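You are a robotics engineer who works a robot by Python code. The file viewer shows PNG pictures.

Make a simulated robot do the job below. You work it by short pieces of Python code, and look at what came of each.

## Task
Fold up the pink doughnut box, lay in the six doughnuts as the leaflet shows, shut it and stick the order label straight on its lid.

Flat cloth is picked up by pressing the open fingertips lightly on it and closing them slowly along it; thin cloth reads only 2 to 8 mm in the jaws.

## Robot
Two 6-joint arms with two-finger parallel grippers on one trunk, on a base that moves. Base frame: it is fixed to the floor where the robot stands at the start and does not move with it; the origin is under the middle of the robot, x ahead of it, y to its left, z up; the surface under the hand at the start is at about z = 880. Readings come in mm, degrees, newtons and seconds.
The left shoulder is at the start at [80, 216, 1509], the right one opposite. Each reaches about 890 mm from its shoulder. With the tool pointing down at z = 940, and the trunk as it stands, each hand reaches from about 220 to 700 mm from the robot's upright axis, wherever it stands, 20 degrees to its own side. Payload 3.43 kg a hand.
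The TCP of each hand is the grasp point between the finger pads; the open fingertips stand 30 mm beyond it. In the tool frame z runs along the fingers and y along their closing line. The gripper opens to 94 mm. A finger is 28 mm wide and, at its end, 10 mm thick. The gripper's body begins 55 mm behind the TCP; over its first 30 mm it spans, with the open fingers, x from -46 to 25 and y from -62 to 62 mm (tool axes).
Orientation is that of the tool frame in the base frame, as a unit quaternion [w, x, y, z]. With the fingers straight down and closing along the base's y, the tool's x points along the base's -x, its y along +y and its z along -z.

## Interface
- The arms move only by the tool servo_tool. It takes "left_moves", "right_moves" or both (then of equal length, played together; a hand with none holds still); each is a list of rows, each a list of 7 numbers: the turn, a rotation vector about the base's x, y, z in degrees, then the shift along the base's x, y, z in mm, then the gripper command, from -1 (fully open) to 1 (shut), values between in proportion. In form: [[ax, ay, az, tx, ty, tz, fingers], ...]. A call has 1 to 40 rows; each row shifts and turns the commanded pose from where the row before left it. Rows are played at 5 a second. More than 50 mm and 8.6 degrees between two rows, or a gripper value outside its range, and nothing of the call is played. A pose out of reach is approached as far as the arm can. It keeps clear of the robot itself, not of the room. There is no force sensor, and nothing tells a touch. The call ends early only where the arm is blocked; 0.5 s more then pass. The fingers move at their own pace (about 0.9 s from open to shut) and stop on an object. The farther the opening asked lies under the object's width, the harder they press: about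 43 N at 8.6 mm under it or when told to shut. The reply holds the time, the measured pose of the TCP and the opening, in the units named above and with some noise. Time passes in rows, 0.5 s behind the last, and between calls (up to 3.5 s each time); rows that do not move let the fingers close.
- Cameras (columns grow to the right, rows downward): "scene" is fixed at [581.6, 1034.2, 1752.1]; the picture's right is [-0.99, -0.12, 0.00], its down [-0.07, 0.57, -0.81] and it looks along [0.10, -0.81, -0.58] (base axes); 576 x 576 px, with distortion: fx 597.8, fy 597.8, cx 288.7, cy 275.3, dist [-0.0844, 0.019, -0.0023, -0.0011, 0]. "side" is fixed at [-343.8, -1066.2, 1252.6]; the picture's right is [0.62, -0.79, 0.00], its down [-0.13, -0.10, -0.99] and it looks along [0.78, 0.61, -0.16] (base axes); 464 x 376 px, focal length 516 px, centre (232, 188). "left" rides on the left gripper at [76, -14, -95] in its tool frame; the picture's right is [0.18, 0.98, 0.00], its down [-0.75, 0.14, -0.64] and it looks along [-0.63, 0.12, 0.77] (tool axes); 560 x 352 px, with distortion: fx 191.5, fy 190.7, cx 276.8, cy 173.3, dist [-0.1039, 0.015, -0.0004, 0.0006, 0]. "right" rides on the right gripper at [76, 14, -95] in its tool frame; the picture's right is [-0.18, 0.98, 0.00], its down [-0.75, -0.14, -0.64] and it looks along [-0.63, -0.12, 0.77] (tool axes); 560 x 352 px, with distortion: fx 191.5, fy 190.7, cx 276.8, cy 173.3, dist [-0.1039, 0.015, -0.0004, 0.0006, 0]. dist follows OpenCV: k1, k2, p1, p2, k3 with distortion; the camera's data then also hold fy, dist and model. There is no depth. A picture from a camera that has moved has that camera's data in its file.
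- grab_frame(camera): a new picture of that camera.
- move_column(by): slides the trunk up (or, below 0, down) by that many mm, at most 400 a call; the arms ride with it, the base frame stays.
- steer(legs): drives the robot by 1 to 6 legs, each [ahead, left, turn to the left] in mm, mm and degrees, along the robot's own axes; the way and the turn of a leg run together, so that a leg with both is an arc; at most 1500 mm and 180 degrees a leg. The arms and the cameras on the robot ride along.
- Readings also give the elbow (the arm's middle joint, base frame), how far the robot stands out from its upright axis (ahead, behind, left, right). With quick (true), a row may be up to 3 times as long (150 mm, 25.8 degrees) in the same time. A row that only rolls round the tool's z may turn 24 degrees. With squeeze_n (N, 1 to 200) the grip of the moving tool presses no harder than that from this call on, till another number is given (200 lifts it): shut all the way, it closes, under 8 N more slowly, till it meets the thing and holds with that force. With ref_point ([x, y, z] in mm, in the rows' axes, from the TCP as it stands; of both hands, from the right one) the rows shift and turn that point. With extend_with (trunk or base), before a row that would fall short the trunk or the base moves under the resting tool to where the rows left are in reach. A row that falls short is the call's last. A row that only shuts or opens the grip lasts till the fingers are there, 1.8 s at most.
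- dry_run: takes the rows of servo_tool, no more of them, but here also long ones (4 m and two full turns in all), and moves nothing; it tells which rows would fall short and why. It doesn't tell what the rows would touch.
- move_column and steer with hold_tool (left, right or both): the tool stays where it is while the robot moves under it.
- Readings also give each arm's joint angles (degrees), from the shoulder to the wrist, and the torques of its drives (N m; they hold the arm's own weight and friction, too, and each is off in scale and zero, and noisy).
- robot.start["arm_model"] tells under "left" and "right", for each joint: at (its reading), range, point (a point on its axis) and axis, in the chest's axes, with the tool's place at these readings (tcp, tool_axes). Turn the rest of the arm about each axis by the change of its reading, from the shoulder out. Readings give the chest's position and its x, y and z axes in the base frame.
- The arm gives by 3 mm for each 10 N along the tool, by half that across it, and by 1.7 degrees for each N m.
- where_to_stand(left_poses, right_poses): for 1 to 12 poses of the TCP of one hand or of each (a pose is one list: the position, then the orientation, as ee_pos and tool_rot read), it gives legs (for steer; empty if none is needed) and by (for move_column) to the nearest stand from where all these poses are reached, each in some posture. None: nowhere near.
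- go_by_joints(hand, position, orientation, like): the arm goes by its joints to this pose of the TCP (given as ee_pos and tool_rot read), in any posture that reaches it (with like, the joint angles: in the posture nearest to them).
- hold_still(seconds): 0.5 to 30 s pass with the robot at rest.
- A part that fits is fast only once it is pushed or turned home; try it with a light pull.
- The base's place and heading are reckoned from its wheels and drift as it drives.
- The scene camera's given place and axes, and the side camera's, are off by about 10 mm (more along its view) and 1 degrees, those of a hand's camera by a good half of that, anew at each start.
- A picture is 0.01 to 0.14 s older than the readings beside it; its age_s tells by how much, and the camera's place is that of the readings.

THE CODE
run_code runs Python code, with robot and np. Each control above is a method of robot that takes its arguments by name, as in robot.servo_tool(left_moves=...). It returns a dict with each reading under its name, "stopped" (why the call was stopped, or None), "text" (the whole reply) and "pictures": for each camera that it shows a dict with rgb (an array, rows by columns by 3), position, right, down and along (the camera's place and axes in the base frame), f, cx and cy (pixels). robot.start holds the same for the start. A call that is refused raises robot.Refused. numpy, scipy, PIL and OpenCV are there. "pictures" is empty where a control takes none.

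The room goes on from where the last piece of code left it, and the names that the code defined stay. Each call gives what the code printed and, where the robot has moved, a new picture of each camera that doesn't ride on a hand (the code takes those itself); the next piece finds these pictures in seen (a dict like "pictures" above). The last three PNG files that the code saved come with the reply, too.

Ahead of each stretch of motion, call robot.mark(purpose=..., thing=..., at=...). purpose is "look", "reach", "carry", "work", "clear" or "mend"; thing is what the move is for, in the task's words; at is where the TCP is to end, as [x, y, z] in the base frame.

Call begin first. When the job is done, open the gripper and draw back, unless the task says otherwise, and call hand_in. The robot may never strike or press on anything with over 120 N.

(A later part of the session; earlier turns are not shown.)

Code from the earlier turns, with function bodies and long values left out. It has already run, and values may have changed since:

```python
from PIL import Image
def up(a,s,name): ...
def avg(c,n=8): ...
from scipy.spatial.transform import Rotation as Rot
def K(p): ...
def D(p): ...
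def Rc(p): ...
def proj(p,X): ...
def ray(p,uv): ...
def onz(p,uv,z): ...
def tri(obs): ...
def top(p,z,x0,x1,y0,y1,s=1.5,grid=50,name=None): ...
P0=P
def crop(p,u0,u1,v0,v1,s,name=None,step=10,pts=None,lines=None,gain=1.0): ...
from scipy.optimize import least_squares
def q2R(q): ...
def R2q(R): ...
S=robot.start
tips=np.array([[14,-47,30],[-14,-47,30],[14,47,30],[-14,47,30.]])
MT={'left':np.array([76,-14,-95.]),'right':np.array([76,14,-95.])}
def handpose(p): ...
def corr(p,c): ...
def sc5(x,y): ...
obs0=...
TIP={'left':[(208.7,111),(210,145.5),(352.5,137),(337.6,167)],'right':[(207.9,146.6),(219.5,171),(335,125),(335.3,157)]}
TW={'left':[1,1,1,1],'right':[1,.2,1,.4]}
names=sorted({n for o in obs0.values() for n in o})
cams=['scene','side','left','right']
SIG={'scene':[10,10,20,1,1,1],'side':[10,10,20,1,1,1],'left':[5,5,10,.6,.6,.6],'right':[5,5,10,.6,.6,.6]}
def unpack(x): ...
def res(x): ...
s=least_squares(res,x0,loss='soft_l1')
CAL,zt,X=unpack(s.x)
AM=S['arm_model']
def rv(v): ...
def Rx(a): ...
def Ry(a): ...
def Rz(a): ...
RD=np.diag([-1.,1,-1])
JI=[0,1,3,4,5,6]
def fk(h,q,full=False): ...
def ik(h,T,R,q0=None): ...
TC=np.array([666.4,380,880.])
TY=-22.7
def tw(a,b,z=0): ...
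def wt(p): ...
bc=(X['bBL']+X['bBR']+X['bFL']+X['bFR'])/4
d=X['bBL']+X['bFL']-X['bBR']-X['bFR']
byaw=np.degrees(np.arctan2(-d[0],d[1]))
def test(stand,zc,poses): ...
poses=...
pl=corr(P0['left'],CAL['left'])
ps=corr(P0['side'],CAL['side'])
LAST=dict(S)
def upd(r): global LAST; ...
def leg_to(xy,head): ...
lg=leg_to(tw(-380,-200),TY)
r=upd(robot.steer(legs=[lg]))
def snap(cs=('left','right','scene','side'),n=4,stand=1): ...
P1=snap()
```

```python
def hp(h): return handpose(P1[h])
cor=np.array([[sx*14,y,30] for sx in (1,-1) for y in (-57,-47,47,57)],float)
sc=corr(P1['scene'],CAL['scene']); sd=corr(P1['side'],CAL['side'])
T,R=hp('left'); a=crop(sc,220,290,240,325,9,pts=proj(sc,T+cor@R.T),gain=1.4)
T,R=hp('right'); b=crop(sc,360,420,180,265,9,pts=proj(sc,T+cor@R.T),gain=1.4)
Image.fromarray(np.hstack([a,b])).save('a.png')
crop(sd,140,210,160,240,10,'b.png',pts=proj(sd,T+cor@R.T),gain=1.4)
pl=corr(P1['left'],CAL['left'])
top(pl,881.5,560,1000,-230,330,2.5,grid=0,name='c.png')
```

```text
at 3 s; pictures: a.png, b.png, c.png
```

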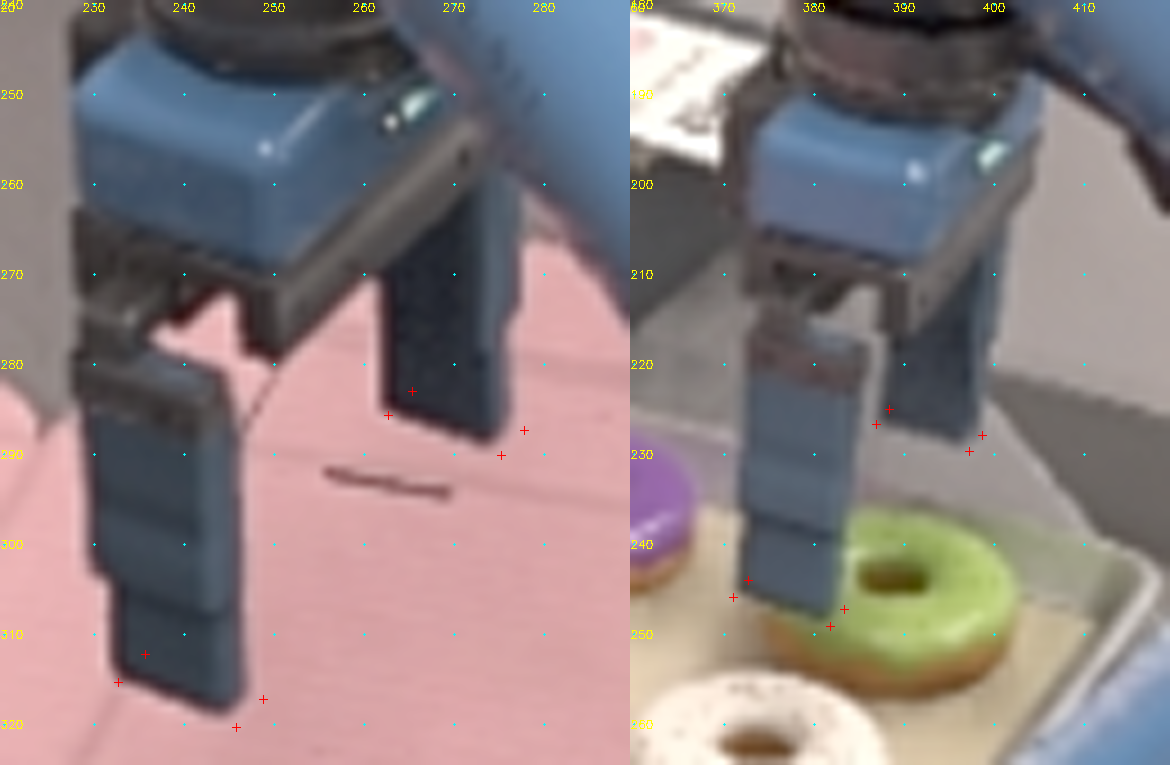

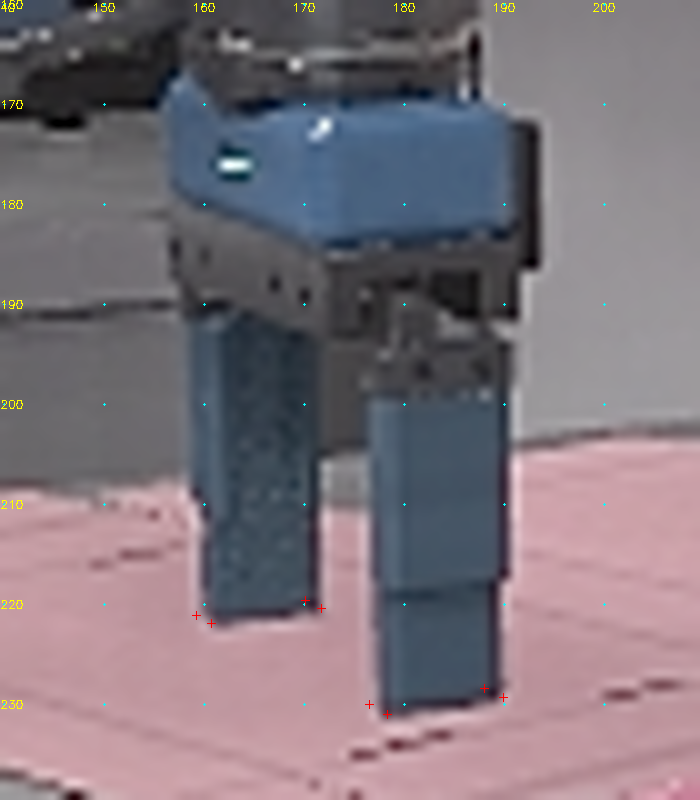

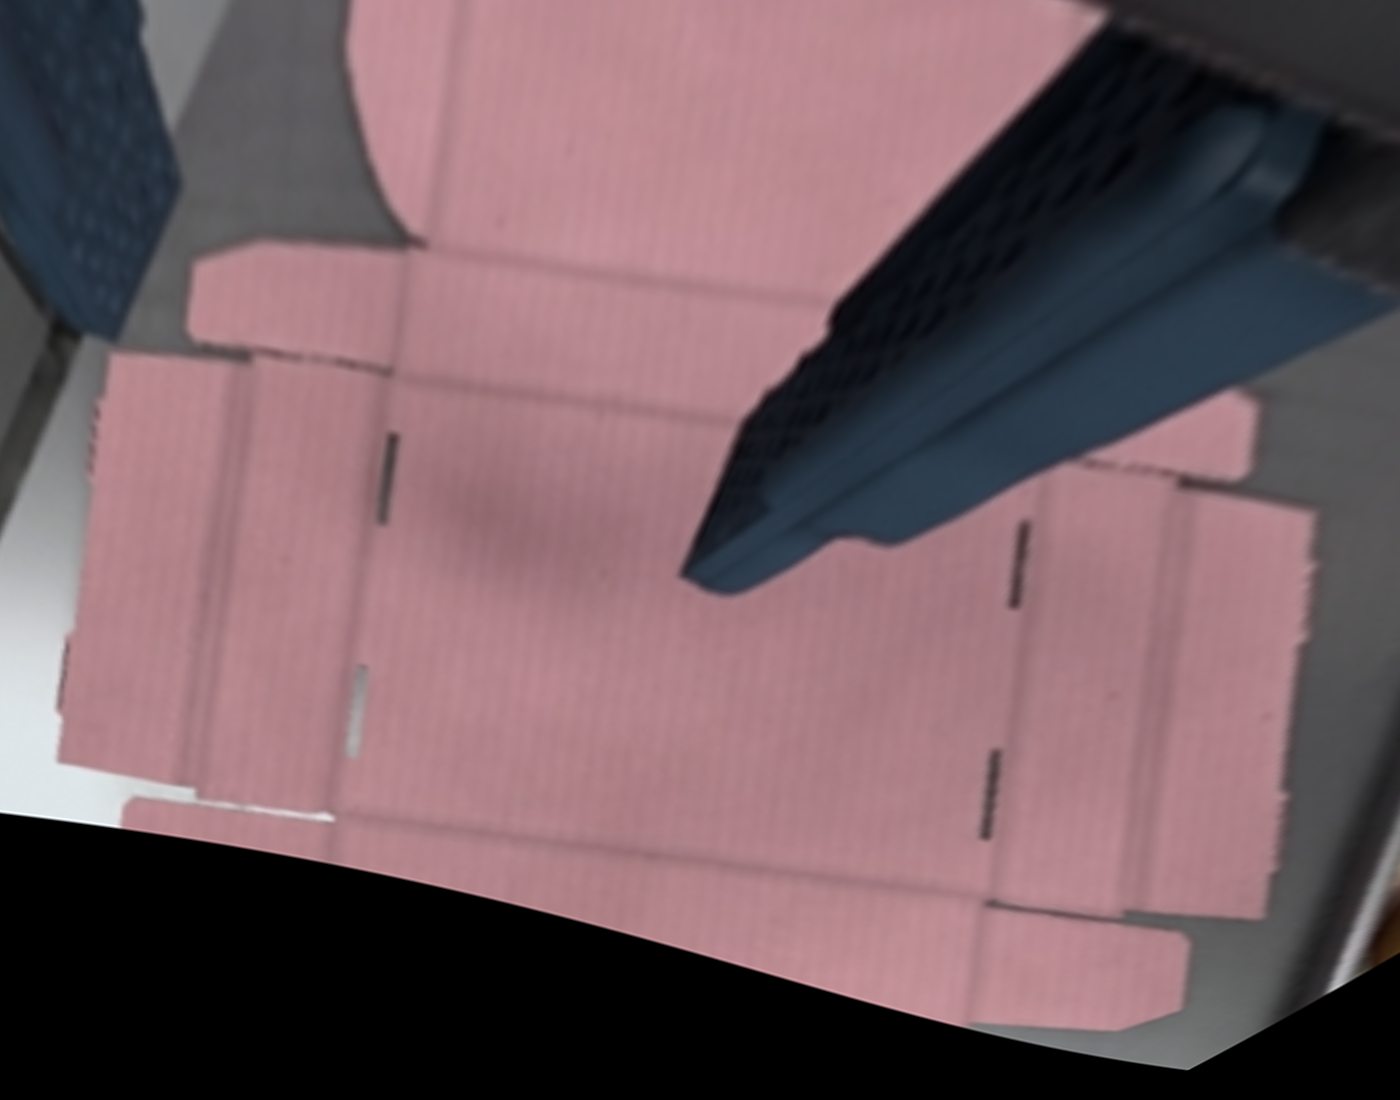

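```python
def s25(x,y): return ((x+.5)/2.5-.5,(y+.5)/2.5-.5)
def unt(x,y): return tuple(proj(pl,np.array([1000-y/2.5,330-x/2.5,881.5])))
OBS=[(P0[c],obs0[c]) for c in obs0]
OBS.append((P1['left'],{'sLFf':unt(351,757),'sLFb':unt(362,665),'sLBf':unt(382,523),'sLBb':unt(393,433),'sRFf':unt(985,840),'sRFb':unt(996,750),'sRBf':unt(1013,608),'sRBb':unt(1024,521),
 'iLF':unt(57,761),'iLB':unt(109,352),'iRF':unt(1265,919),'iRB':unt(1317,512),'bFL':unt(334,818),'bFR':unt(986,902),'bBL':unt(391,374)}))
OBS.append((P1['right'],{'sRFf':s25(1109,373),'sRFb':s25(1105,418),'sRBf':s25(1095,479),'sRBb':s25(1092,508),'fR':s25(1114,250),'bFR':s25(1107,339),'T_FR':s25(398,134),'lab2':s25(281,596)}))
KN=[('scene',P0['left'],(14,56,29),(374.8,285)),('scene',P0['left'],(-14,56,29),(360.3,284)),('side',P0['right'],(14,-47,30),(247.7,247)),
('scene',P1['left'],(0,-47,30),(268.3,287.3)),('scene',P1['left'],(0,56,29),(238.5,317.2)),('scene',P1['right'],(0,-47,30),(392,228)),('scene',P1['right'],(0,56,29),(376.8,246.8)),
('side',P1['right'],(0,47,30),(166,221.2)),('side',P1['right'],(0,-56,29.5),(184,230.2))]
def drift(p,d):
    if p['stand']!=0 or p['cam'] in('scene','side'): return p
    R=Rz(d[2]); q=dict(p); q['position']=R@p['position']+[d[0],d[1],0]
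    for k in ('right','down','along'): q[k]=R@p[k]
    return q
def res(x):
    C,zt,X=unpack(x); d=x[-3:]; r=list(d/[5,5,.5])
    for c in cams: r+=list(C[c]/SIG[c])
    for p,o in OBS:
        q=corr(drift(p,d),C[p['cam']])
        r+=list(((proj(q,np.array([X[n] for n in o]))-np.array(list(o.values())))/.5).ravel())
    for h in TIP:
        T,R=handpose(P0[h]); r+=list(((proj(corr(P0[h],C[h]),T+tips@R.T)-TIP[h])/.8*np.array(TW[h])[:,None]).ravel())
    for c,p,pt,uv in KN:
        T,R=handpose(drift(p,d)); r+=list((proj(corr(P0[c],C[c]),T+R@pt)-uv)/.7)
    for n in names:
        if n.startswith('T_'): r.append((X[n][2]-zt)/.5)
        elif not n.startswith('lab'): r.append((X[n][2]-zt-1.5)/.3)
    return np.array(r)
s=least_squares(res,np.r_[s.x,0,0,0],loss='soft_l1'); CAL,zt,X=unpack(s.x)
print(s.cost,len(s.fun),zt,CAL,s.x[-3:]); print(np.sqrt(np.diag(np.linalg.inv(s.jac.T@s.jac)))[:25])
for p,o in OBS:
    q=corr(drift(p,s.x[-3:]),CAL[p['cam']]); e=proj(q,np.array([X[n] for n in o]))-np.array(list(o.values())); print(p['cam'],{n:v for n,v in zip(o,e) if np.abs(v).max()>.9})
TC=X['T_FL'].copy(); TC[2]=zt; d=X['T_FL']-X['T_FR']; TY=np.degrees(np.arctan2(-d[0],d[1])); print(TC,TY)
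sl=[n for n in names if n[0]=='s']; bc=np.mean([X[n] for n in sl],0); d=np.mean([X[n] for n in sl if n[1]=='L'],0)-bc; byaw=np.degrees(np.arctan2(-d[0],d[1])); print(bc,byaw,wt(bc))
for n in names: print(n,Rz(-byaw)@(X[n]-bc))
def cc(p): return corr(p,CAL[p['cam']])
def inframe(p,o,yaw):
    q=dict(cc(p)); R=Rz(-yaw); q['position']=R@(q['position']-o)
    for k in ('right','down','along'): q[k]=R@q[k]
    return q
top(inframe(P1['left'],bc,byaw),0,-160,200,-270,270,2.8,grid=20,name='a.png')
top(inframe(P0['scene'],bc,byaw),0,-160,380,-270,270,2.4,grid=20,name='b.png')
```

```text
105.13631269786937 242 881.0121791158507 {'scene': array([-2.1 ,  0.82,  1.3 ,  0.43, -0.43,  0.53]), 'side': array([ 6.38,  9.44, 17.52, -0.26,  0.37, -0.49]), 'left': array([-2.92,  1.61, 16.81, -0.57, -0.38,  0.23]), 'right': array([-0.11, -1.75, -0.47, -0.84, -1.13, -0.31])} [0.05 3.44 0.05]
[3.65 3.94 4.18 0.18 0.16 0.18 4.31 4.07 8.84 0.2  0.18 0.33 0.54 0.73 0.72 0.17 0.17 0.12 0.61 0.81 1.01 0.22 0.16 0.15 0.85]
scene {'T_FR': array([ 0.01, -2.42])}
left {}
right {'iRF': array([-3.89,  2.03]), 'iRB': array([-2.97, -0.05]), 'bFR': array([ 3.92, -0.24]), 'bBR': array([2.46, 0.29]), 'lab2': array([-0.97, -0.06])}
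side {'sLBb': array([ 1.53, -0.19]), 'lab2': array([-1.65, -0.27])}
left {}
right {'lab2': array([14.07,  0.  ])}
[665.03 380.99 881.01] -22.676607826327913
[744.73  53.89 882.54] -7.519534982603312 [ 199.66 -271.09    1.53]
T_FL [-121.83  313.86   -1.91]
T_FR [-315.53 -401.2    -3.34]
bBL [ 88.89 132.55  -0.06]
bBR [  89.63 -133.11   -0.17]
bFL [-90.02 131.31  -0.04]
bFR [ -89.32 -132.18   -0.07]
fL [-141.07  129.6    -0.03]
fR [-140.49 -131.47   -0.11]
iLB [ 82.05 243.88  -0.02]
iLF [-82.21 243.22   0.  ]
iRB [  81.48 -240.83    0.15]
iRF [ -82.57 -243.12    0.01]
lab1 [-149.05 -541.46   70.49]
lab2 [-158.71 -592.38   63.58]
notch [-129.96    2.28    0.05]
sLBb [ 64.6  127.98  -0.06]
sLBf [ 28.77 127.97  -0.  ]
sLFb [-28.53 128.09  -0.01]
sLFf [-64.84 127.65   0.09]
sRBb [  64.   -127.56   -0.06]
sRBf [  29.34 -128.02   -0.06]
sRFb [ -28.68 -127.78    0.03]
sRFf [ -64.66 -128.33    0.07]
at 3 s; pictures: a.png, b.png
```

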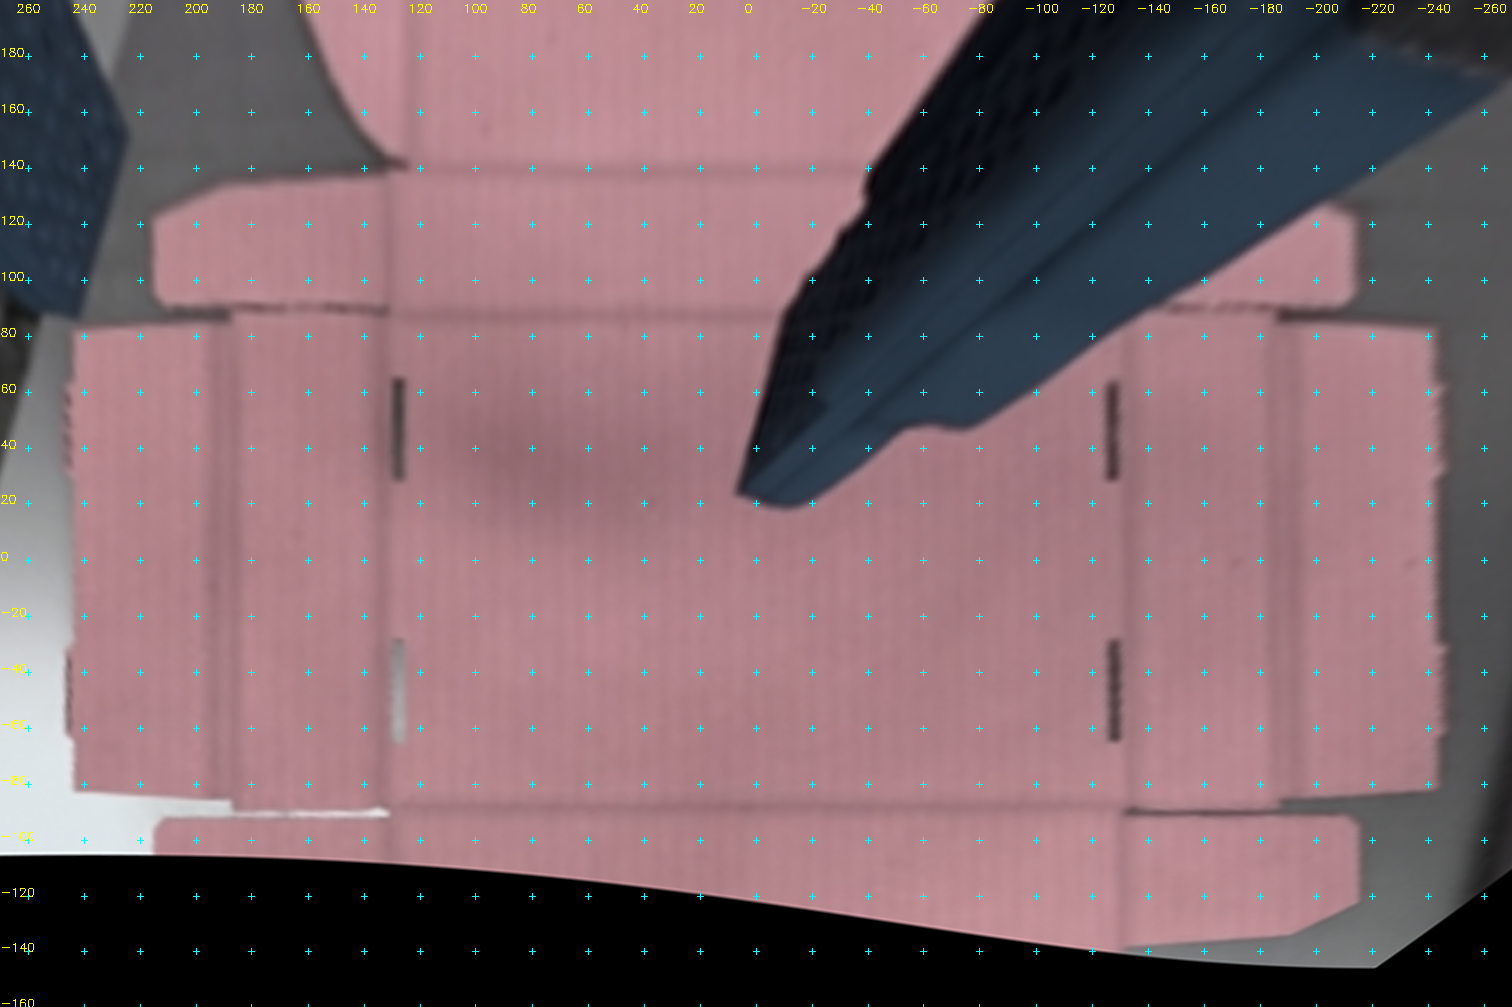

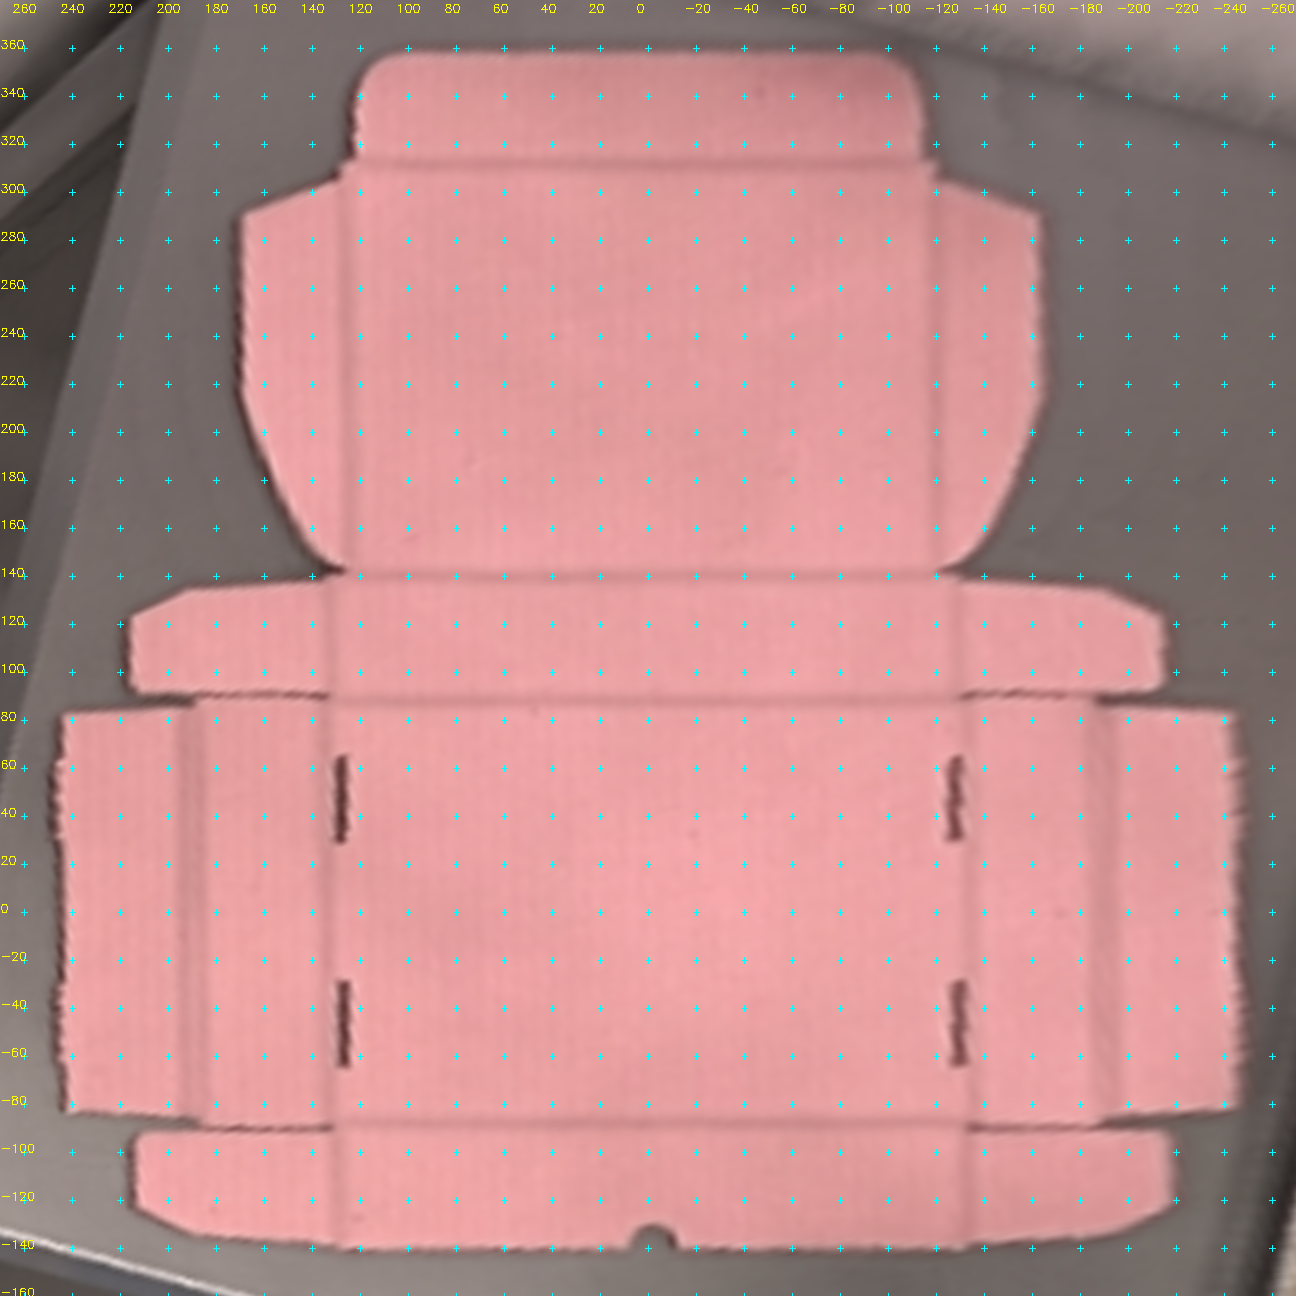

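```python
def intool(p):
    T,R=handpose(p); q=dict(cc(p)); q['position']=R.T@(q['position']-T)
    for k in ('right','down','along'): q[k]=R.T@q[k]
    return q
q=intool(P0['left'])
for uv in [(166,128.5),(180,127),(193,110.5),(122,186),(140,190),(386,165),(364,139.5),(425,220)]:
    d=ray(q,uv); print(uv,q['position']+d*(14-q['position'][0])/d[0])
print(np.array([robot.grab_frame(camera='right')['pictures']['right']['position'] for i in range(5)]))
# ---------- box model
TH=1.6
def hinge(p,ax,deg):
    R=rv(np.array(ax,float)*deg); M=np.eye(4); M[:3,:3]=R; p=np.array(p,float); M[:3,3]=p-R@p; return M
ANG=dict(F=0,B=0,lid=0,tuck=0,eFL=0,eFR=0,eBL=0,eBR=0,oL=0,oR=0,sL=0,sR=0,iL=0,iR=0,fL=0,fR=0)
def panels(A):
    o={}; z=TH/2
    def add(n,M,pts): o[n]=(np.c_[np.array(pts,float),np.full(len(pts),z),np.ones(len(pts))]@M.T)[:,:3]
    I=np.eye(4); add('base',I,[(-87.5,-133),(87.5,-133),(87.5,133),(-87.5,133)])
    MF=hinge((-87.5,0,z),(0,1,0),A['F']); MB=hinge((87.5,0,z),(0,-1,0),A['B'])
    add('F',MF,[(-87.5,-130),(-140,-130),(-140,-10),(-137,-9.5),(-130,0),(-137,9.5),(-140,10),(-140,130),(-87.5,130)]); add('B',MB,[(87.5,-130),(140,-130),(140,130),(87.5,130)])
    ML=MB@hinge((140,0,z),(0,-1,0),A['lid']); add('lid',ML,[(140,-122.5),(312,-122.5),(312,122.5),(140,122.5)])
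    add('tuck',ML@hinge((312,0,z),(0,-1,0),A['tuck']),[(312,-118),(340,-116),(354,-111),(359,-101),(359,101),(354,111),(340,116),(312,118)])
    for s,n in ((1,'L'),(-1,'R')):
        for t,m,M in ((-1,'F',MF),(1,'B',MB)):
            add('e'+m+n,M@hinge((0,s*130,z),(s,0,0),A['e'+m+n]),[(t*91,s*130),(t*91.5,s*211),(t*95,s*215),(t*123,s*215),(t*134,s*190),(t*138.5,s*130)])
        Mo=hinge((0,s*133,z),(s,0,0),A['o'+n]); add('o'+n,Mo,[(-89,s*133),(-89,s*186),(89,s*186),(89,s*133)])
        Ms=Mo@hinge((0,s*186,z),(s,0,0),A['s'+n]); add('s'+n,Ms,[(-85.5,s*186),(-85,s*193),(85,s*193),(85.5,s*186)])
        add('i'+n,Ms@hinge((0,s*193,z),(s,0,0),A['i'+n]),[(-85,s*193),(-82,s*243),(82,s*243),(85,s*193)])
        add('f'+n,ML@hinge((0,s*122.5,z),(s,0,0),A['f'+n]),[(142,s*122.5),(144,s*131),(151,s*139),(180,s*155),(215,s*167),(290,s*167),(305,s*124)])
    return o
def sample(poly,step=6):
    out=[]; c=poly.mean(0)
    for f in np.linspace(1,0,9)[:-1]:
        pp=c+(poly-c)*f
        for a,b in zip(pp,np.roll(pp,-1,0)):
            n=max(1,int(np.linalg.norm(b-a)/step)); out.append(a+(b-a)*np.arange(n)[:,None]/n)
    return np.vstack(out)
def hboxes(h,w):
    B={}; yc=MT[h][1]
    for s,n in ((1,'+'),(-1,'-')):
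        B['tip'+n]=((-14,14),sorted((s*w/2,s*(w/2+10))),(3,30)); B['fing'+n]=((-15,15),sorted((s*w/2,s*(w/2+16))),(-42,3)); B['car'+n]=((-16,16),sorted((s*(w/2),s*(w/2+20))),(-55,-42))
    B['body']=((-25,25),(-60,60),(-112,-55)); B['plug']=((-46,-25),(-35,35),(-112,-65)); B['wrist']=((-40,40),(-40,40),(-250,-112)); B['cam']=((62,112),(yc-22,yc+22),(-135,-82)); B['brk']=((25,70),(-20,20),(-140,-112))
    return {k:np.array(v,float) for k,v in B.items()}
def sdf(b,Q):
    d=np.abs(Q-b.mean(1))-(b[:,1]-b[:,0])/2
    return np.linalg.norm(np.maximum(d,0),axis=1)+np.minimum(d.max(1),0)
def hpts(h,w,step=8):
    o=[]
    for b in hboxes(h,w).values():
        g=np.stack(np.meshgrid(*[np.linspace(l,u,max(2,int((u-l)/step)+1)) for l,u in b],indexing='ij'),-1)
        m=np.zeros(g.shape[:3],bool); m[[0,-1]]=1; m[:,[0,-1]]=1; m[:,:,[0,-1]]=1; o.append(g[m])
    return np.vstack(o)
BOX=dict(o=np.array([bc[0],bc[1],zt]),yaw=byaw)
def b2w(p): return BOX['o']+np.asarray(p,float)@Rz(BOX['yaw']).T
def w2b(p): return (np.asarray(p,float)-BOX['o'])@Rz(BOX['yaw'])
def clear(h,tip,R,w,A,lim=12,other=None):
    # box frame
    T=np.array(tip,float)-30*R[:,2]; B=hboxes(h,w); out=[]
    obj={n:sample(p) for n,p in panels(A).items()}
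    if other: 
        h2,t2,R2,w2=other; obj['hand']=np.array(t2,float)-30*R2[:,2]+hpts(h2,w2)@R2.T
    for n,pts in obj.items():
        Q=(pts-T)@R; d={k:sdf(b,Q).min() for k,b in B.items()}
        out+=[(n,k,round(float(v),1)) for k,v in d.items() if v<(lim if n!='hand' else 2*lim)]
    Q=(b2w(T+hpts(h,w)@R.T)-TC)@Rz(TY); v=sdf(np.array([[0,590],[-1300,0],[-30,0.]]),Q).min()
    if v<lim: out.append(('table','',round(float(v),1)))
    return out
def lines(p,A=None,skip=()):
    q=cc(p); L=[]
    for n,poly in panels(A or ANG).items():
        if n in skip: continue
        pp=np.vstack([a+(b-a)*np.linspace(0,1,8)[:,None] for a,b in zip(poly,np.roll(poly,-1,0))])
        W=b2w(pp); uv=proj(q,W); Y=(W-q['position'])@Rc(q).T; uv[np.hypot(Y[:,0],Y[:,1])>2.4*Y[:,2]]=-1e4; L.append(uv)
    return L
# ---------- motion
from scipy.spatial.transform import Slerp
def meas(h,n=6):
    ps=[]
    for i in range(n):
        p=robot.grab_frame(camera=h)['pictures'][h]; p['cam']=h; ps.append(handpose(p))
    return np.mean([a for a,b in ps],0),Rot.from_matrix([b for a,b in ps]).mean().as_matrix()
CMD={h:[*meas(h),-1.] for h in ('left','right')}
def g_of(w): return float(np.clip(1-2*w/94,-1,1))
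def KF(tip,R,w=None,n=None,v=None):
    "key frame from a fingertip-centre pose in the box frame"
    Rw=Rz(BOX['yaw'])@R; return dict(T=b2w(tip)-30*Rw[:,2],R=Rw,g=None if w is None else g_of(w),n=n,v=v)
def dense(h,kfs,v=36,wv=7.5):
    T,R,g=CMD[h]; out=[]
    for k in kfs:
        ang=np.degrees(Rot.from_matrix(k['R']@R.T).as_rotvec()); dist=np.linalg.norm(k['T']-T)
        roll=np.linalg.norm(ang)
        n=max(1,int(np.ceil(dist/(k.get('v') or v)-1e-6)),int(np.ceil(roll/wv-1e-6)),k.get('n') or 0)
        g2=g if k.get('g') is None else k['g']; t0=T+30*R[:,2]; t1=k['T']+30*k['R'][:,2]
        for i in range(1,n+1):
            f=i/n; Ri=rv(ang*f)@R; out.append((t0+(t1-t0)*f-30*Ri[:,2],Ri,g+(g2-g)*f))
        T,R,g=k['T'],k['R'],g2
    return out
def torows(h,seq):
    T,R,g=CMD[h]; rows=[]
    for T2,R2,g2 in seq:
        rows.append([float(x) for x in np.r_[np.degrees(Rot.from_matrix(R2@R.T).as_rotvec()),T2-T,np.clip(g2,-1,1)]]); T,R=T2,R2
    return rows
def report(hs=('left','right')):
    for h in hs:
        T,R=meas(h,4); Tc,Rcm,g=CMD[h]
        print(h,'tip(box)',w2b(T+30*R[:,2]),'meas-cmd',(T-Tc)@Rz(BOX['yaw']),'rot',np.degrees(Rot.from_matrix(R@Rcm.T).as_rotvec())@Rz(BOX['yaw']),'w',LAST[h+'_gripper_width'],'q',np.array(LAST[h+'_joint angles'])[JI].round())
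def play(left=None,right=None,dry=False,rep=True,**kw):
    seq={h:(dense(h,k) if isinstance(k[0],dict) else list(k)) for h,k in (('left',left),('right',right)) if k}
    N=max(len(x) for x in seq.values())
    for h in seq: seq[h]=seq[h]+[seq[h][-1]]*(N-len(seq[h]))
    if dry:
        r=robot.dry_run(**{h+'_moves':torows(h,seq[h])[:40] for h in seq}); print(N,'rows;',r['text']); return r
    for i in range(0,N,40):
        r=upd(robot.servo_tool(**{h+'_moves':torows(h,seq[h][i:i+40]) for h in seq},**kw))
        for h in seq: CMD[h]=list(seq[h][i:i+40][-1])
        if r.get('stopped'): print(r['text']); break
    if rep: print('t',r['t'],'chest z',r['chest position'][2]); report()
    return r
def mark(purpose,thing,k): robot.mark(purpose=purpose,thing=thing,at=[float(x) for x in (k['T'] if isinstance(k,dict) else k)])
crop(P1['left'],0,560,0,352,2.5,'a.png',step=0,lines=lines(P1['left']))
report()
```

```text
(166, 128.5) [ 14.   -60.31   0.63]
(180, 127) [ 14.   -54.69   4.14]
(193, 110.5) [ 14.   -55.65  26.09]
(122, 186) [ 14.   -57.21 -40.18]
(140, 190) [ 14.   -50.7  -40.68]
(386, 165) [14.   57.95  0.56]
(364, 139.5) [14.   54.96 28.49]
(425, 220) [ 14.    58.46 -37.86]
[[ 427.2 -198.3 1093.3]
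 [ 427.2 -198.3 1093.3]
 [ 427.2 -198.3 1093.3]
 [ 427.2 -198.3 1093.3]
 [ 427.2 -198.3 1093.3]]
left tip(box) [-15.13 118.97 181.03] meas-cmd [0. 0. 0.] rot [-0. -0. -0.] w 94.0 q [ -21.   25.   90.    0. -115.   21.]
right tip(box) [-211.67 -324.39   87.38] meas-cmd [-0.  0.  0.] rot [ 0. -0. -0.] w 94.3 q [  31.   14.   89.    0. -104.  -31.]
at 3 s; pictures: a.png
```

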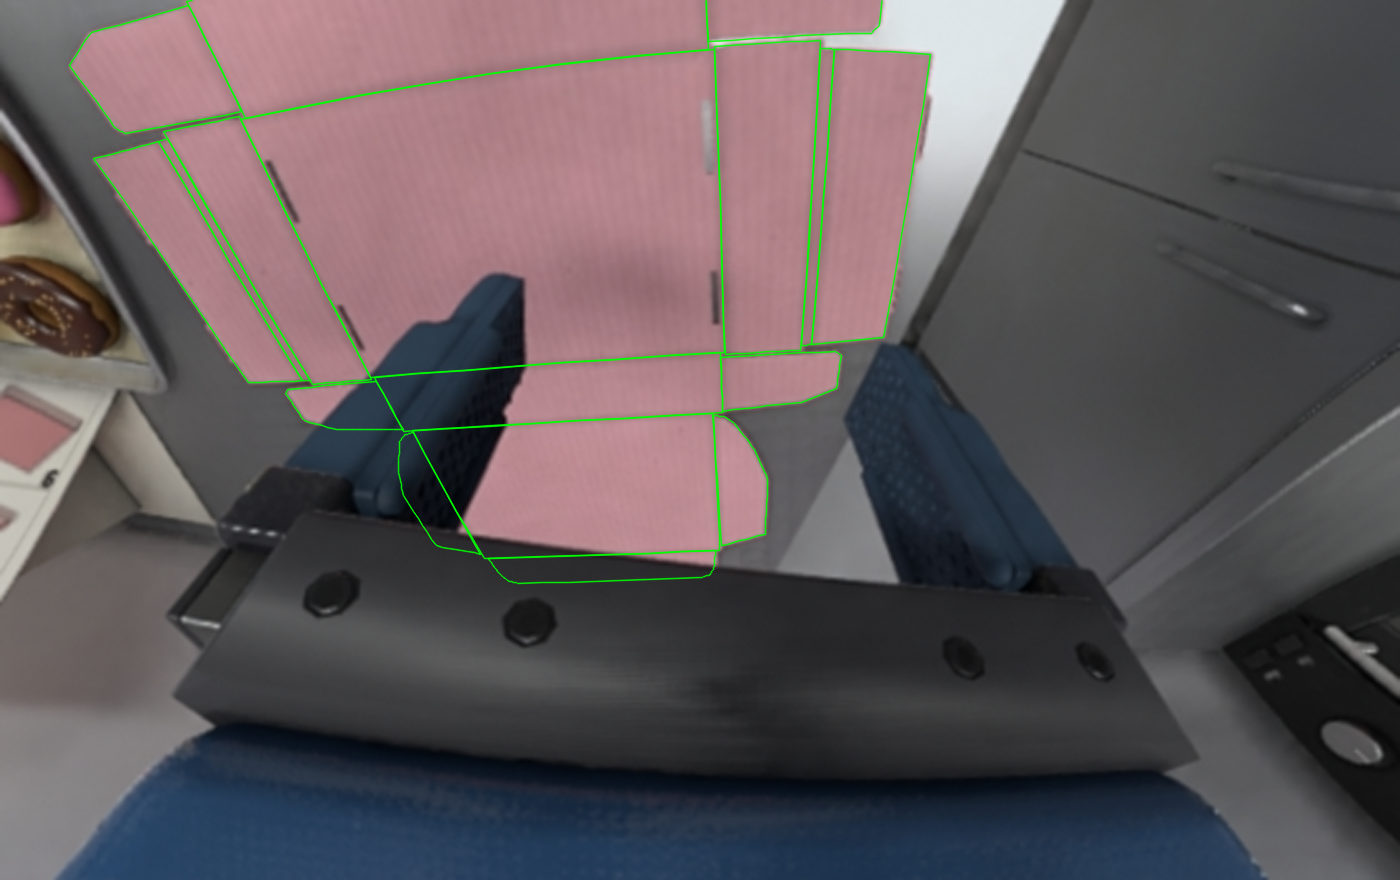

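```python
def avg(c,n=1):
    return dict(robot.grab_frame(camera=c)['pictures'][c])
def meas(h,n=1):
    return np.array(LAST[h+'_ee_pos'],float),q2R(LAST[h+'_tool_rot'])
def meas(h,n=1):
    p=avg(h); p['cam']=h; return handpose(p)
BOX0=dict(BOX); BOXT=dict(o=tw(62,-143),yaw=TY)
kr=[KF((-150,-230,100),Rz(-10)@RD,94),KF((0,-55,70),RD,94)]
BOX=BOXT
RF=Ry(-40)@RD
kl=[KF((-60,40,170),Ry(-15)@RD,94),KF((-185,70,90),RF,50)]
BOX=BOX0
r=play(kl,kr,dry=True)
```

```text
11 rows; left hand would fall short: row 10 (row 10: the arm would meet the robot's body; short by 14.0 mm and 2.0 degrees; no clear posture reaches the last pose from here; it does with the base -71.0 mm ahead and 71.0 to the left; it does with the tool turned by [-11.0, 4.0, -10.0] degrees about the base axes; with extend_with the robot looks for a place from which the rows are in reach)
at 3 s; pictures: scene, side
```

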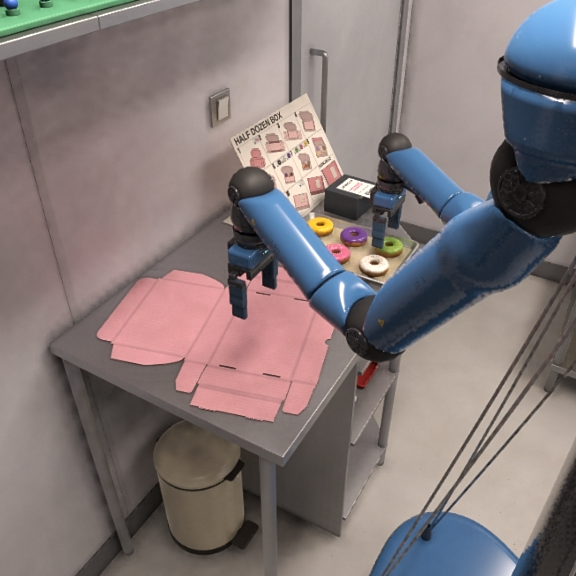

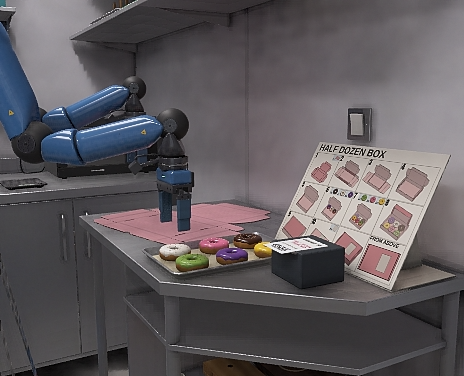

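```python
def front_path(tilt,v,w,end=115,yaw=0):
    R=Rz(yaw)@Ry(-tilt)@RD; t=np.radians(tilt); off=np.array([14*np.cos(t),0,14*np.sin(t)])
    al=np.array([np.sin(t),0,-np.cos(t)]); nrm=np.array([np.cos(t),0,np.sin(t)])
    E=lambda th,r=52.5:np.array([-87.5-r*np.cos(np.radians(th)),v,r*np.sin(np.radians(th))])
    pre=[E(0)-10*nrm-45*al-off,E(0)-6*nrm+18*al-off]
    arc=[E(th)+18*al-off for th in np.arange(0,90-tilt+1,15)]+[E(th,35)-off for th in np.arange(90-tilt+15,end+1,10)]
    return R,pre,arc
BOX=BOXT
for tilt,v in [(30,95),(35,100),(25,90)]:
    R,pre,arc=front_path(tilt,v,0)
    kl=[KF((-60,60,150),Ry(-12)@RD,60)]+[KF(p,R,0) for p in pre+arc]
    print(tilt,v,pre); play(kl,None,dry=True)
BOX=BOX0
```

```text
30 95 [array([-183.28,   95.  ,   26.97]), array([-148.32,   95.  ,  -25.59])]
23 rows; every row is in reach
35 100 [array([-185.47,  100.  ,   23.1 ]), array([-146.06,  100.  ,  -26.22])]
22 rows; every row is in reach
25 90 [array([-180.77,   90.  ,   30.64]), array([-150.52,   90.  ,  -24.77])]
21 rows; every row is in reach
at 3 s; pictures: scene, side
```

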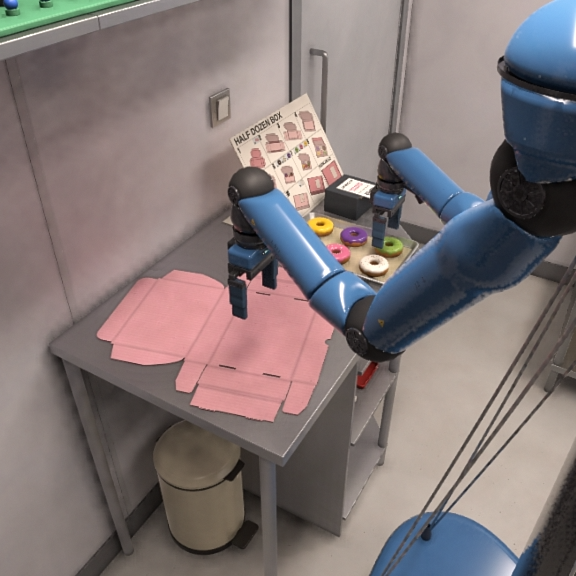

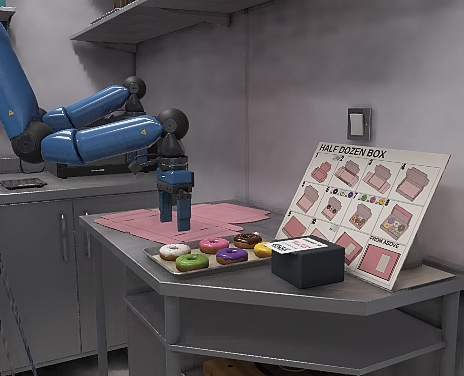

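```python
BOX=BOXT
RF=Ry(-35)@RD
kl=[KF((-60,70,150),Ry(-12)@RD,70),KF((-188,100,45),RF,26)]
BOX=BOX0
kr=[KF((-140,-220,100),Rz(-10)@RD,94),KF((-15,-70,55),RD,94),KF((0,-55,10),RD,94,v=24)]
mark('reach','pink doughnut box',kr[-1])
r=play(kl,kr)
print(r['right_joint torques'])
P2=snap()
crop(P2['right'],0,560,0,352,2.5,'a.png',step=0,lines=lines(P2['right']))
crop(P2['left'],0,560,0,352,2.5,'b.png',step=0,lines=lines(P2['left']))
```

```text
t 6.6 chest z 1508.0
left tip(box) [-253.9   306.84   44.85] meas-cmd [ 0.84  1.57 -0.12] rot [-0.06  0.11 -0.01] w 25.9 q [-52. -45. 122. -32. -58.  64.]
right tip(box) [  0.95 -55.84  10.21] meas-cmd [ 0.98 -0.63  0.21] rot [-0.4   0.06 -0.02] w 94.3 q [-10.  30.  50.  -0. -81.  -5.]
[-1.06, 16.41, -0.47, 5.77, -0.16, -0.02, 0.09]
at 7 s; pictures: scene, side, a.png, b.png
```

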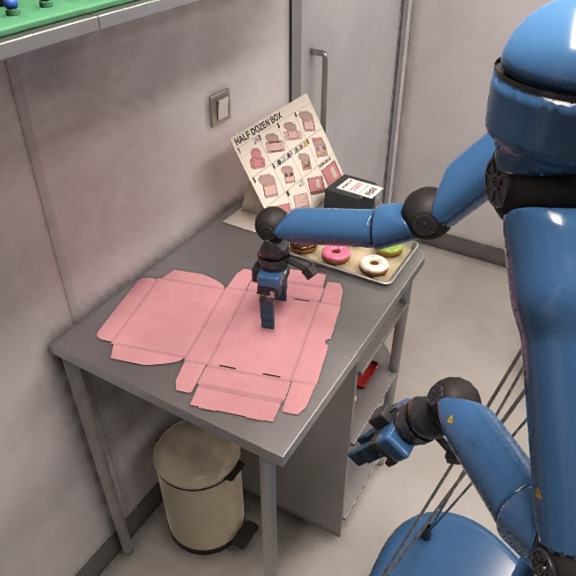

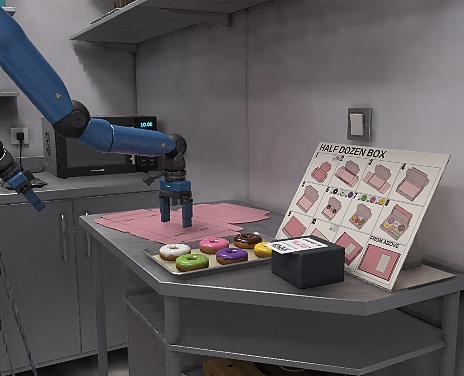

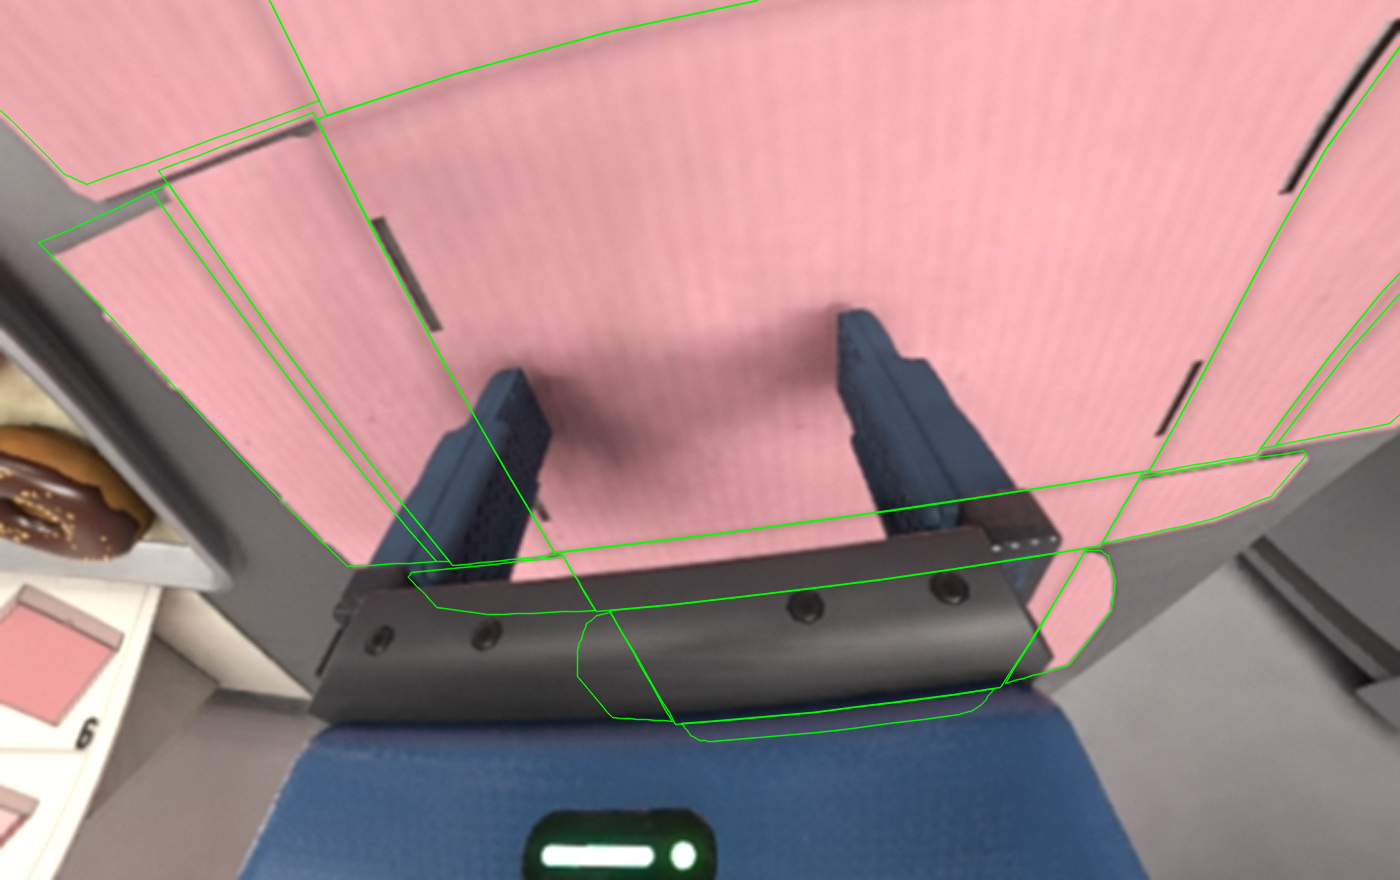

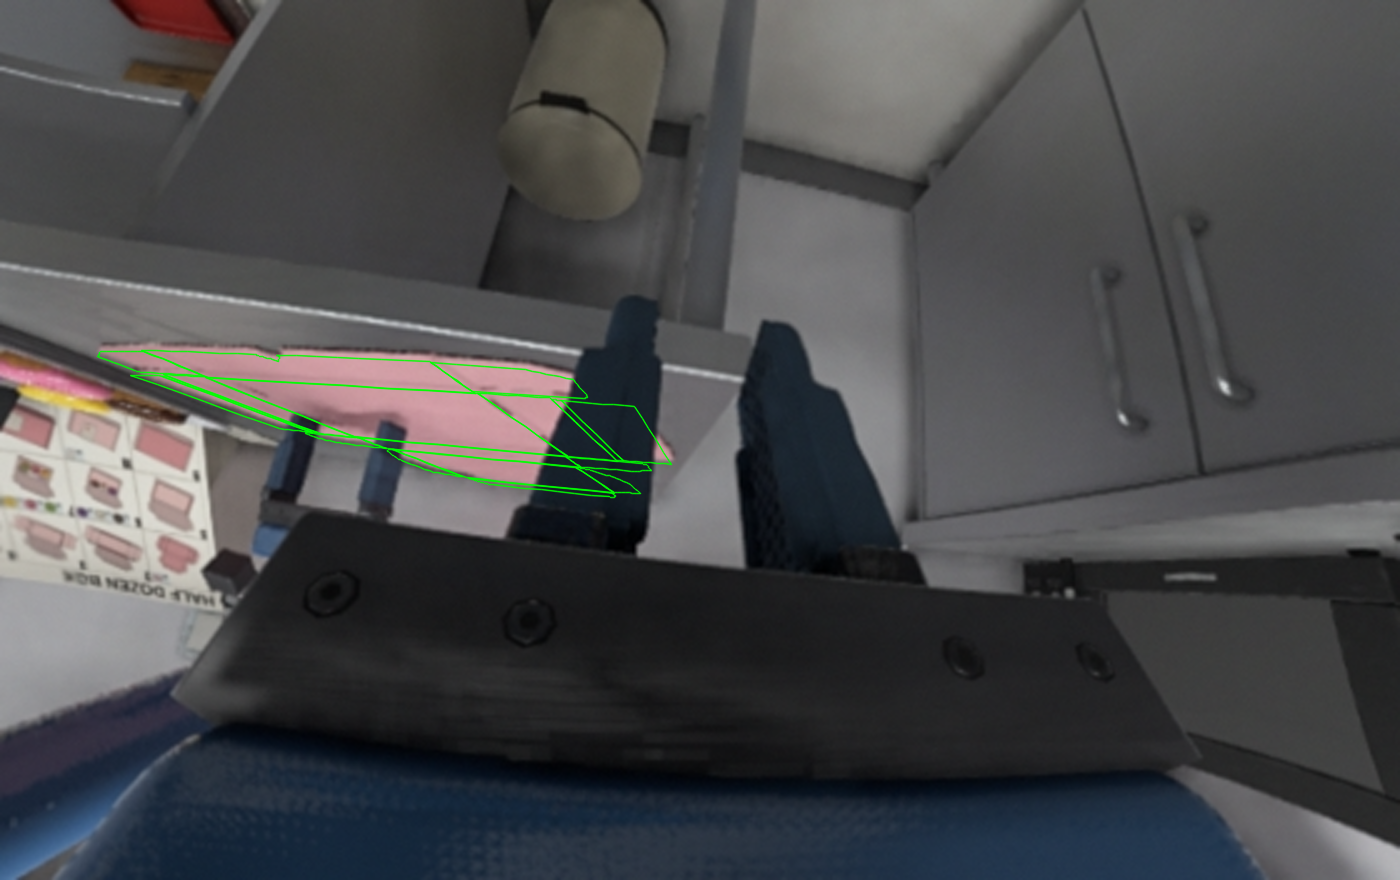

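```python
OBS[2][1].pop('iRF',None);OBS[2][1].pop('iRB',None);OBS[2][1].pop('bFR',None);OBS[2][1].pop('bBR',None);OBS[5][1].pop('lab2',None)
OBS.append((P2['right'],{'sRFf':s25(378,218),'sRFb':s25(436,330),'sRBb':s25(546,520),'sLFb':s25(1286,192),'sLBf':s25(1198,362),'sLBb':s25(1160,435),'iRF':s25(53,256),'iRB':s25(347,566),'bBL':s25(1141,477),'bFR':s25(313,127)}))
OBS.append((P2['left'],{'T_FL':s25(745,379),'notch':s25(276,356),'iLB':s25(673,459)}))
def res(x):
    C,zt,X=unpack(x); k=25+3*len(names); d=x[k:k+3]; r=list(d/[5,5,.5]); E=x[k+3:].reshape(-1,6)
    for c in cams: r+=list(C[c]/SIG[c])
    for (p,o),e in zip(OBS,E):
        r+=list(e/([.5,.5,.5,.15,.15,.15] if p['cam'] in('left','right') else 1e-2))
        q=corr(drift(p,d),C[p['cam']]+e)
        r+=list(((proj(q,np.array([X[n] for n in o]))-np.array(list(o.values())))/.5).ravel())
    for h in TIP:
        T,R=handpose(P0[h]); r+=list(((proj(corr(P0[h],C[h]),T+tips@R.T)-TIP[h])/.8*np.array(TW[h])[:,None]).ravel())
    for c,p,pt,uv in KN:
        T,R=handpose(drift(p,d)); r+=list((proj(corr(P0[c],C[c]),T+R@pt)-uv)/.7)
    for n in names:
        if n.startswith('T_'): r.append((X[n][2]-zt)/.5)
        elif not n.startswith('lab'): r.append((X[n][2]-zt-1.5)/.3)
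    return np.array(r)
s=least_squares(res,np.r_[s.x,np.zeros(6*len(OBS))],loss='soft_l1',max_nfev=40); CAL,zt,X=unpack(s.x)
k=25+3*len(names); print(s.cost,len(s.fun),zt,CAL,s.x[k:k+3]); print(s.x[k+3:].reshape(-1,6))
bc=np.mean([X[n] for n in sl],0); d=np.mean([X[n] for n in sl if n[1]=='L'],0)-bc; byaw=np.degrees(np.arctan2(-d[0],d[1])); print(bc,byaw,X['T_FL'],X['T_FR'])
k1=KF((0,-55,-2),RD,94,v=6)
mark('work','pink doughnut box',k1)
r=play(None,[k1]); print(r['right_joint torques'])
```

```text
48.716950031428 306 878.8976723566698 {'scene': array([ 2.93,  1.5 , -8.73,  0.35, -0.18,  0.42]), 'side': array([ 8.16,  4.4 ,  0.87,  0.  ,  0.24, -0.77]), 'left': array([-2.82,  0.96, 16.69, -0.19, -0.34,  0.33]), 'right': array([ 2.37, -3.42, -1.84, -0.2 , -0.26, -0.1 ])} [-1.37  1.62  0.04]
[[-0.    0.   -0.    0.    0.   -0.  ]
 [-0.24 -0.17  0.03 -0.16  0.    0.06]
 [ 0.11  0.29 -0.56  0.01 -0.09  0.01]
 [-0.    0.   -0.    0.    0.   -0.  ]
 [ 0.06 -0.03 -0.18 -0.02  0.06  0.06]
 [-0.16  0.28  0.26  0.1   0.13  0.04]
 [-0.03 -0.48 -0.05 -0.09 -0.   -0.05]
 [ 0.03  0.2   0.19  0.13 -0.07 -0.1 ]]
[746.45  51.8  880.45] -7.3426403282094475 [665.05 382.23 877.97] [ 378.47 -304.97  878.13]
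t 7.4 chest z 1508.3
left tip(box) [-253.85  307.73   44.48] meas-cmd [ 0.88  2.44 -0.5 ] rot [-0.11  0.11  0.09] w 25.9 q [-52. -45. 122. -32. -58.  64.]
right tip(box) [  1.75 -54.18   2.17] meas-cmd [1.68 0.85 4.17] rot [-0.06 -0.12  0.02] w 94.2 q [-10.  31.  47.   0. -78.  -5.]
[-0.45, 14.41, -0.83, 4.13, -0.2, -0.24, 0.1]
at 7 s; pictures: scene, side
```

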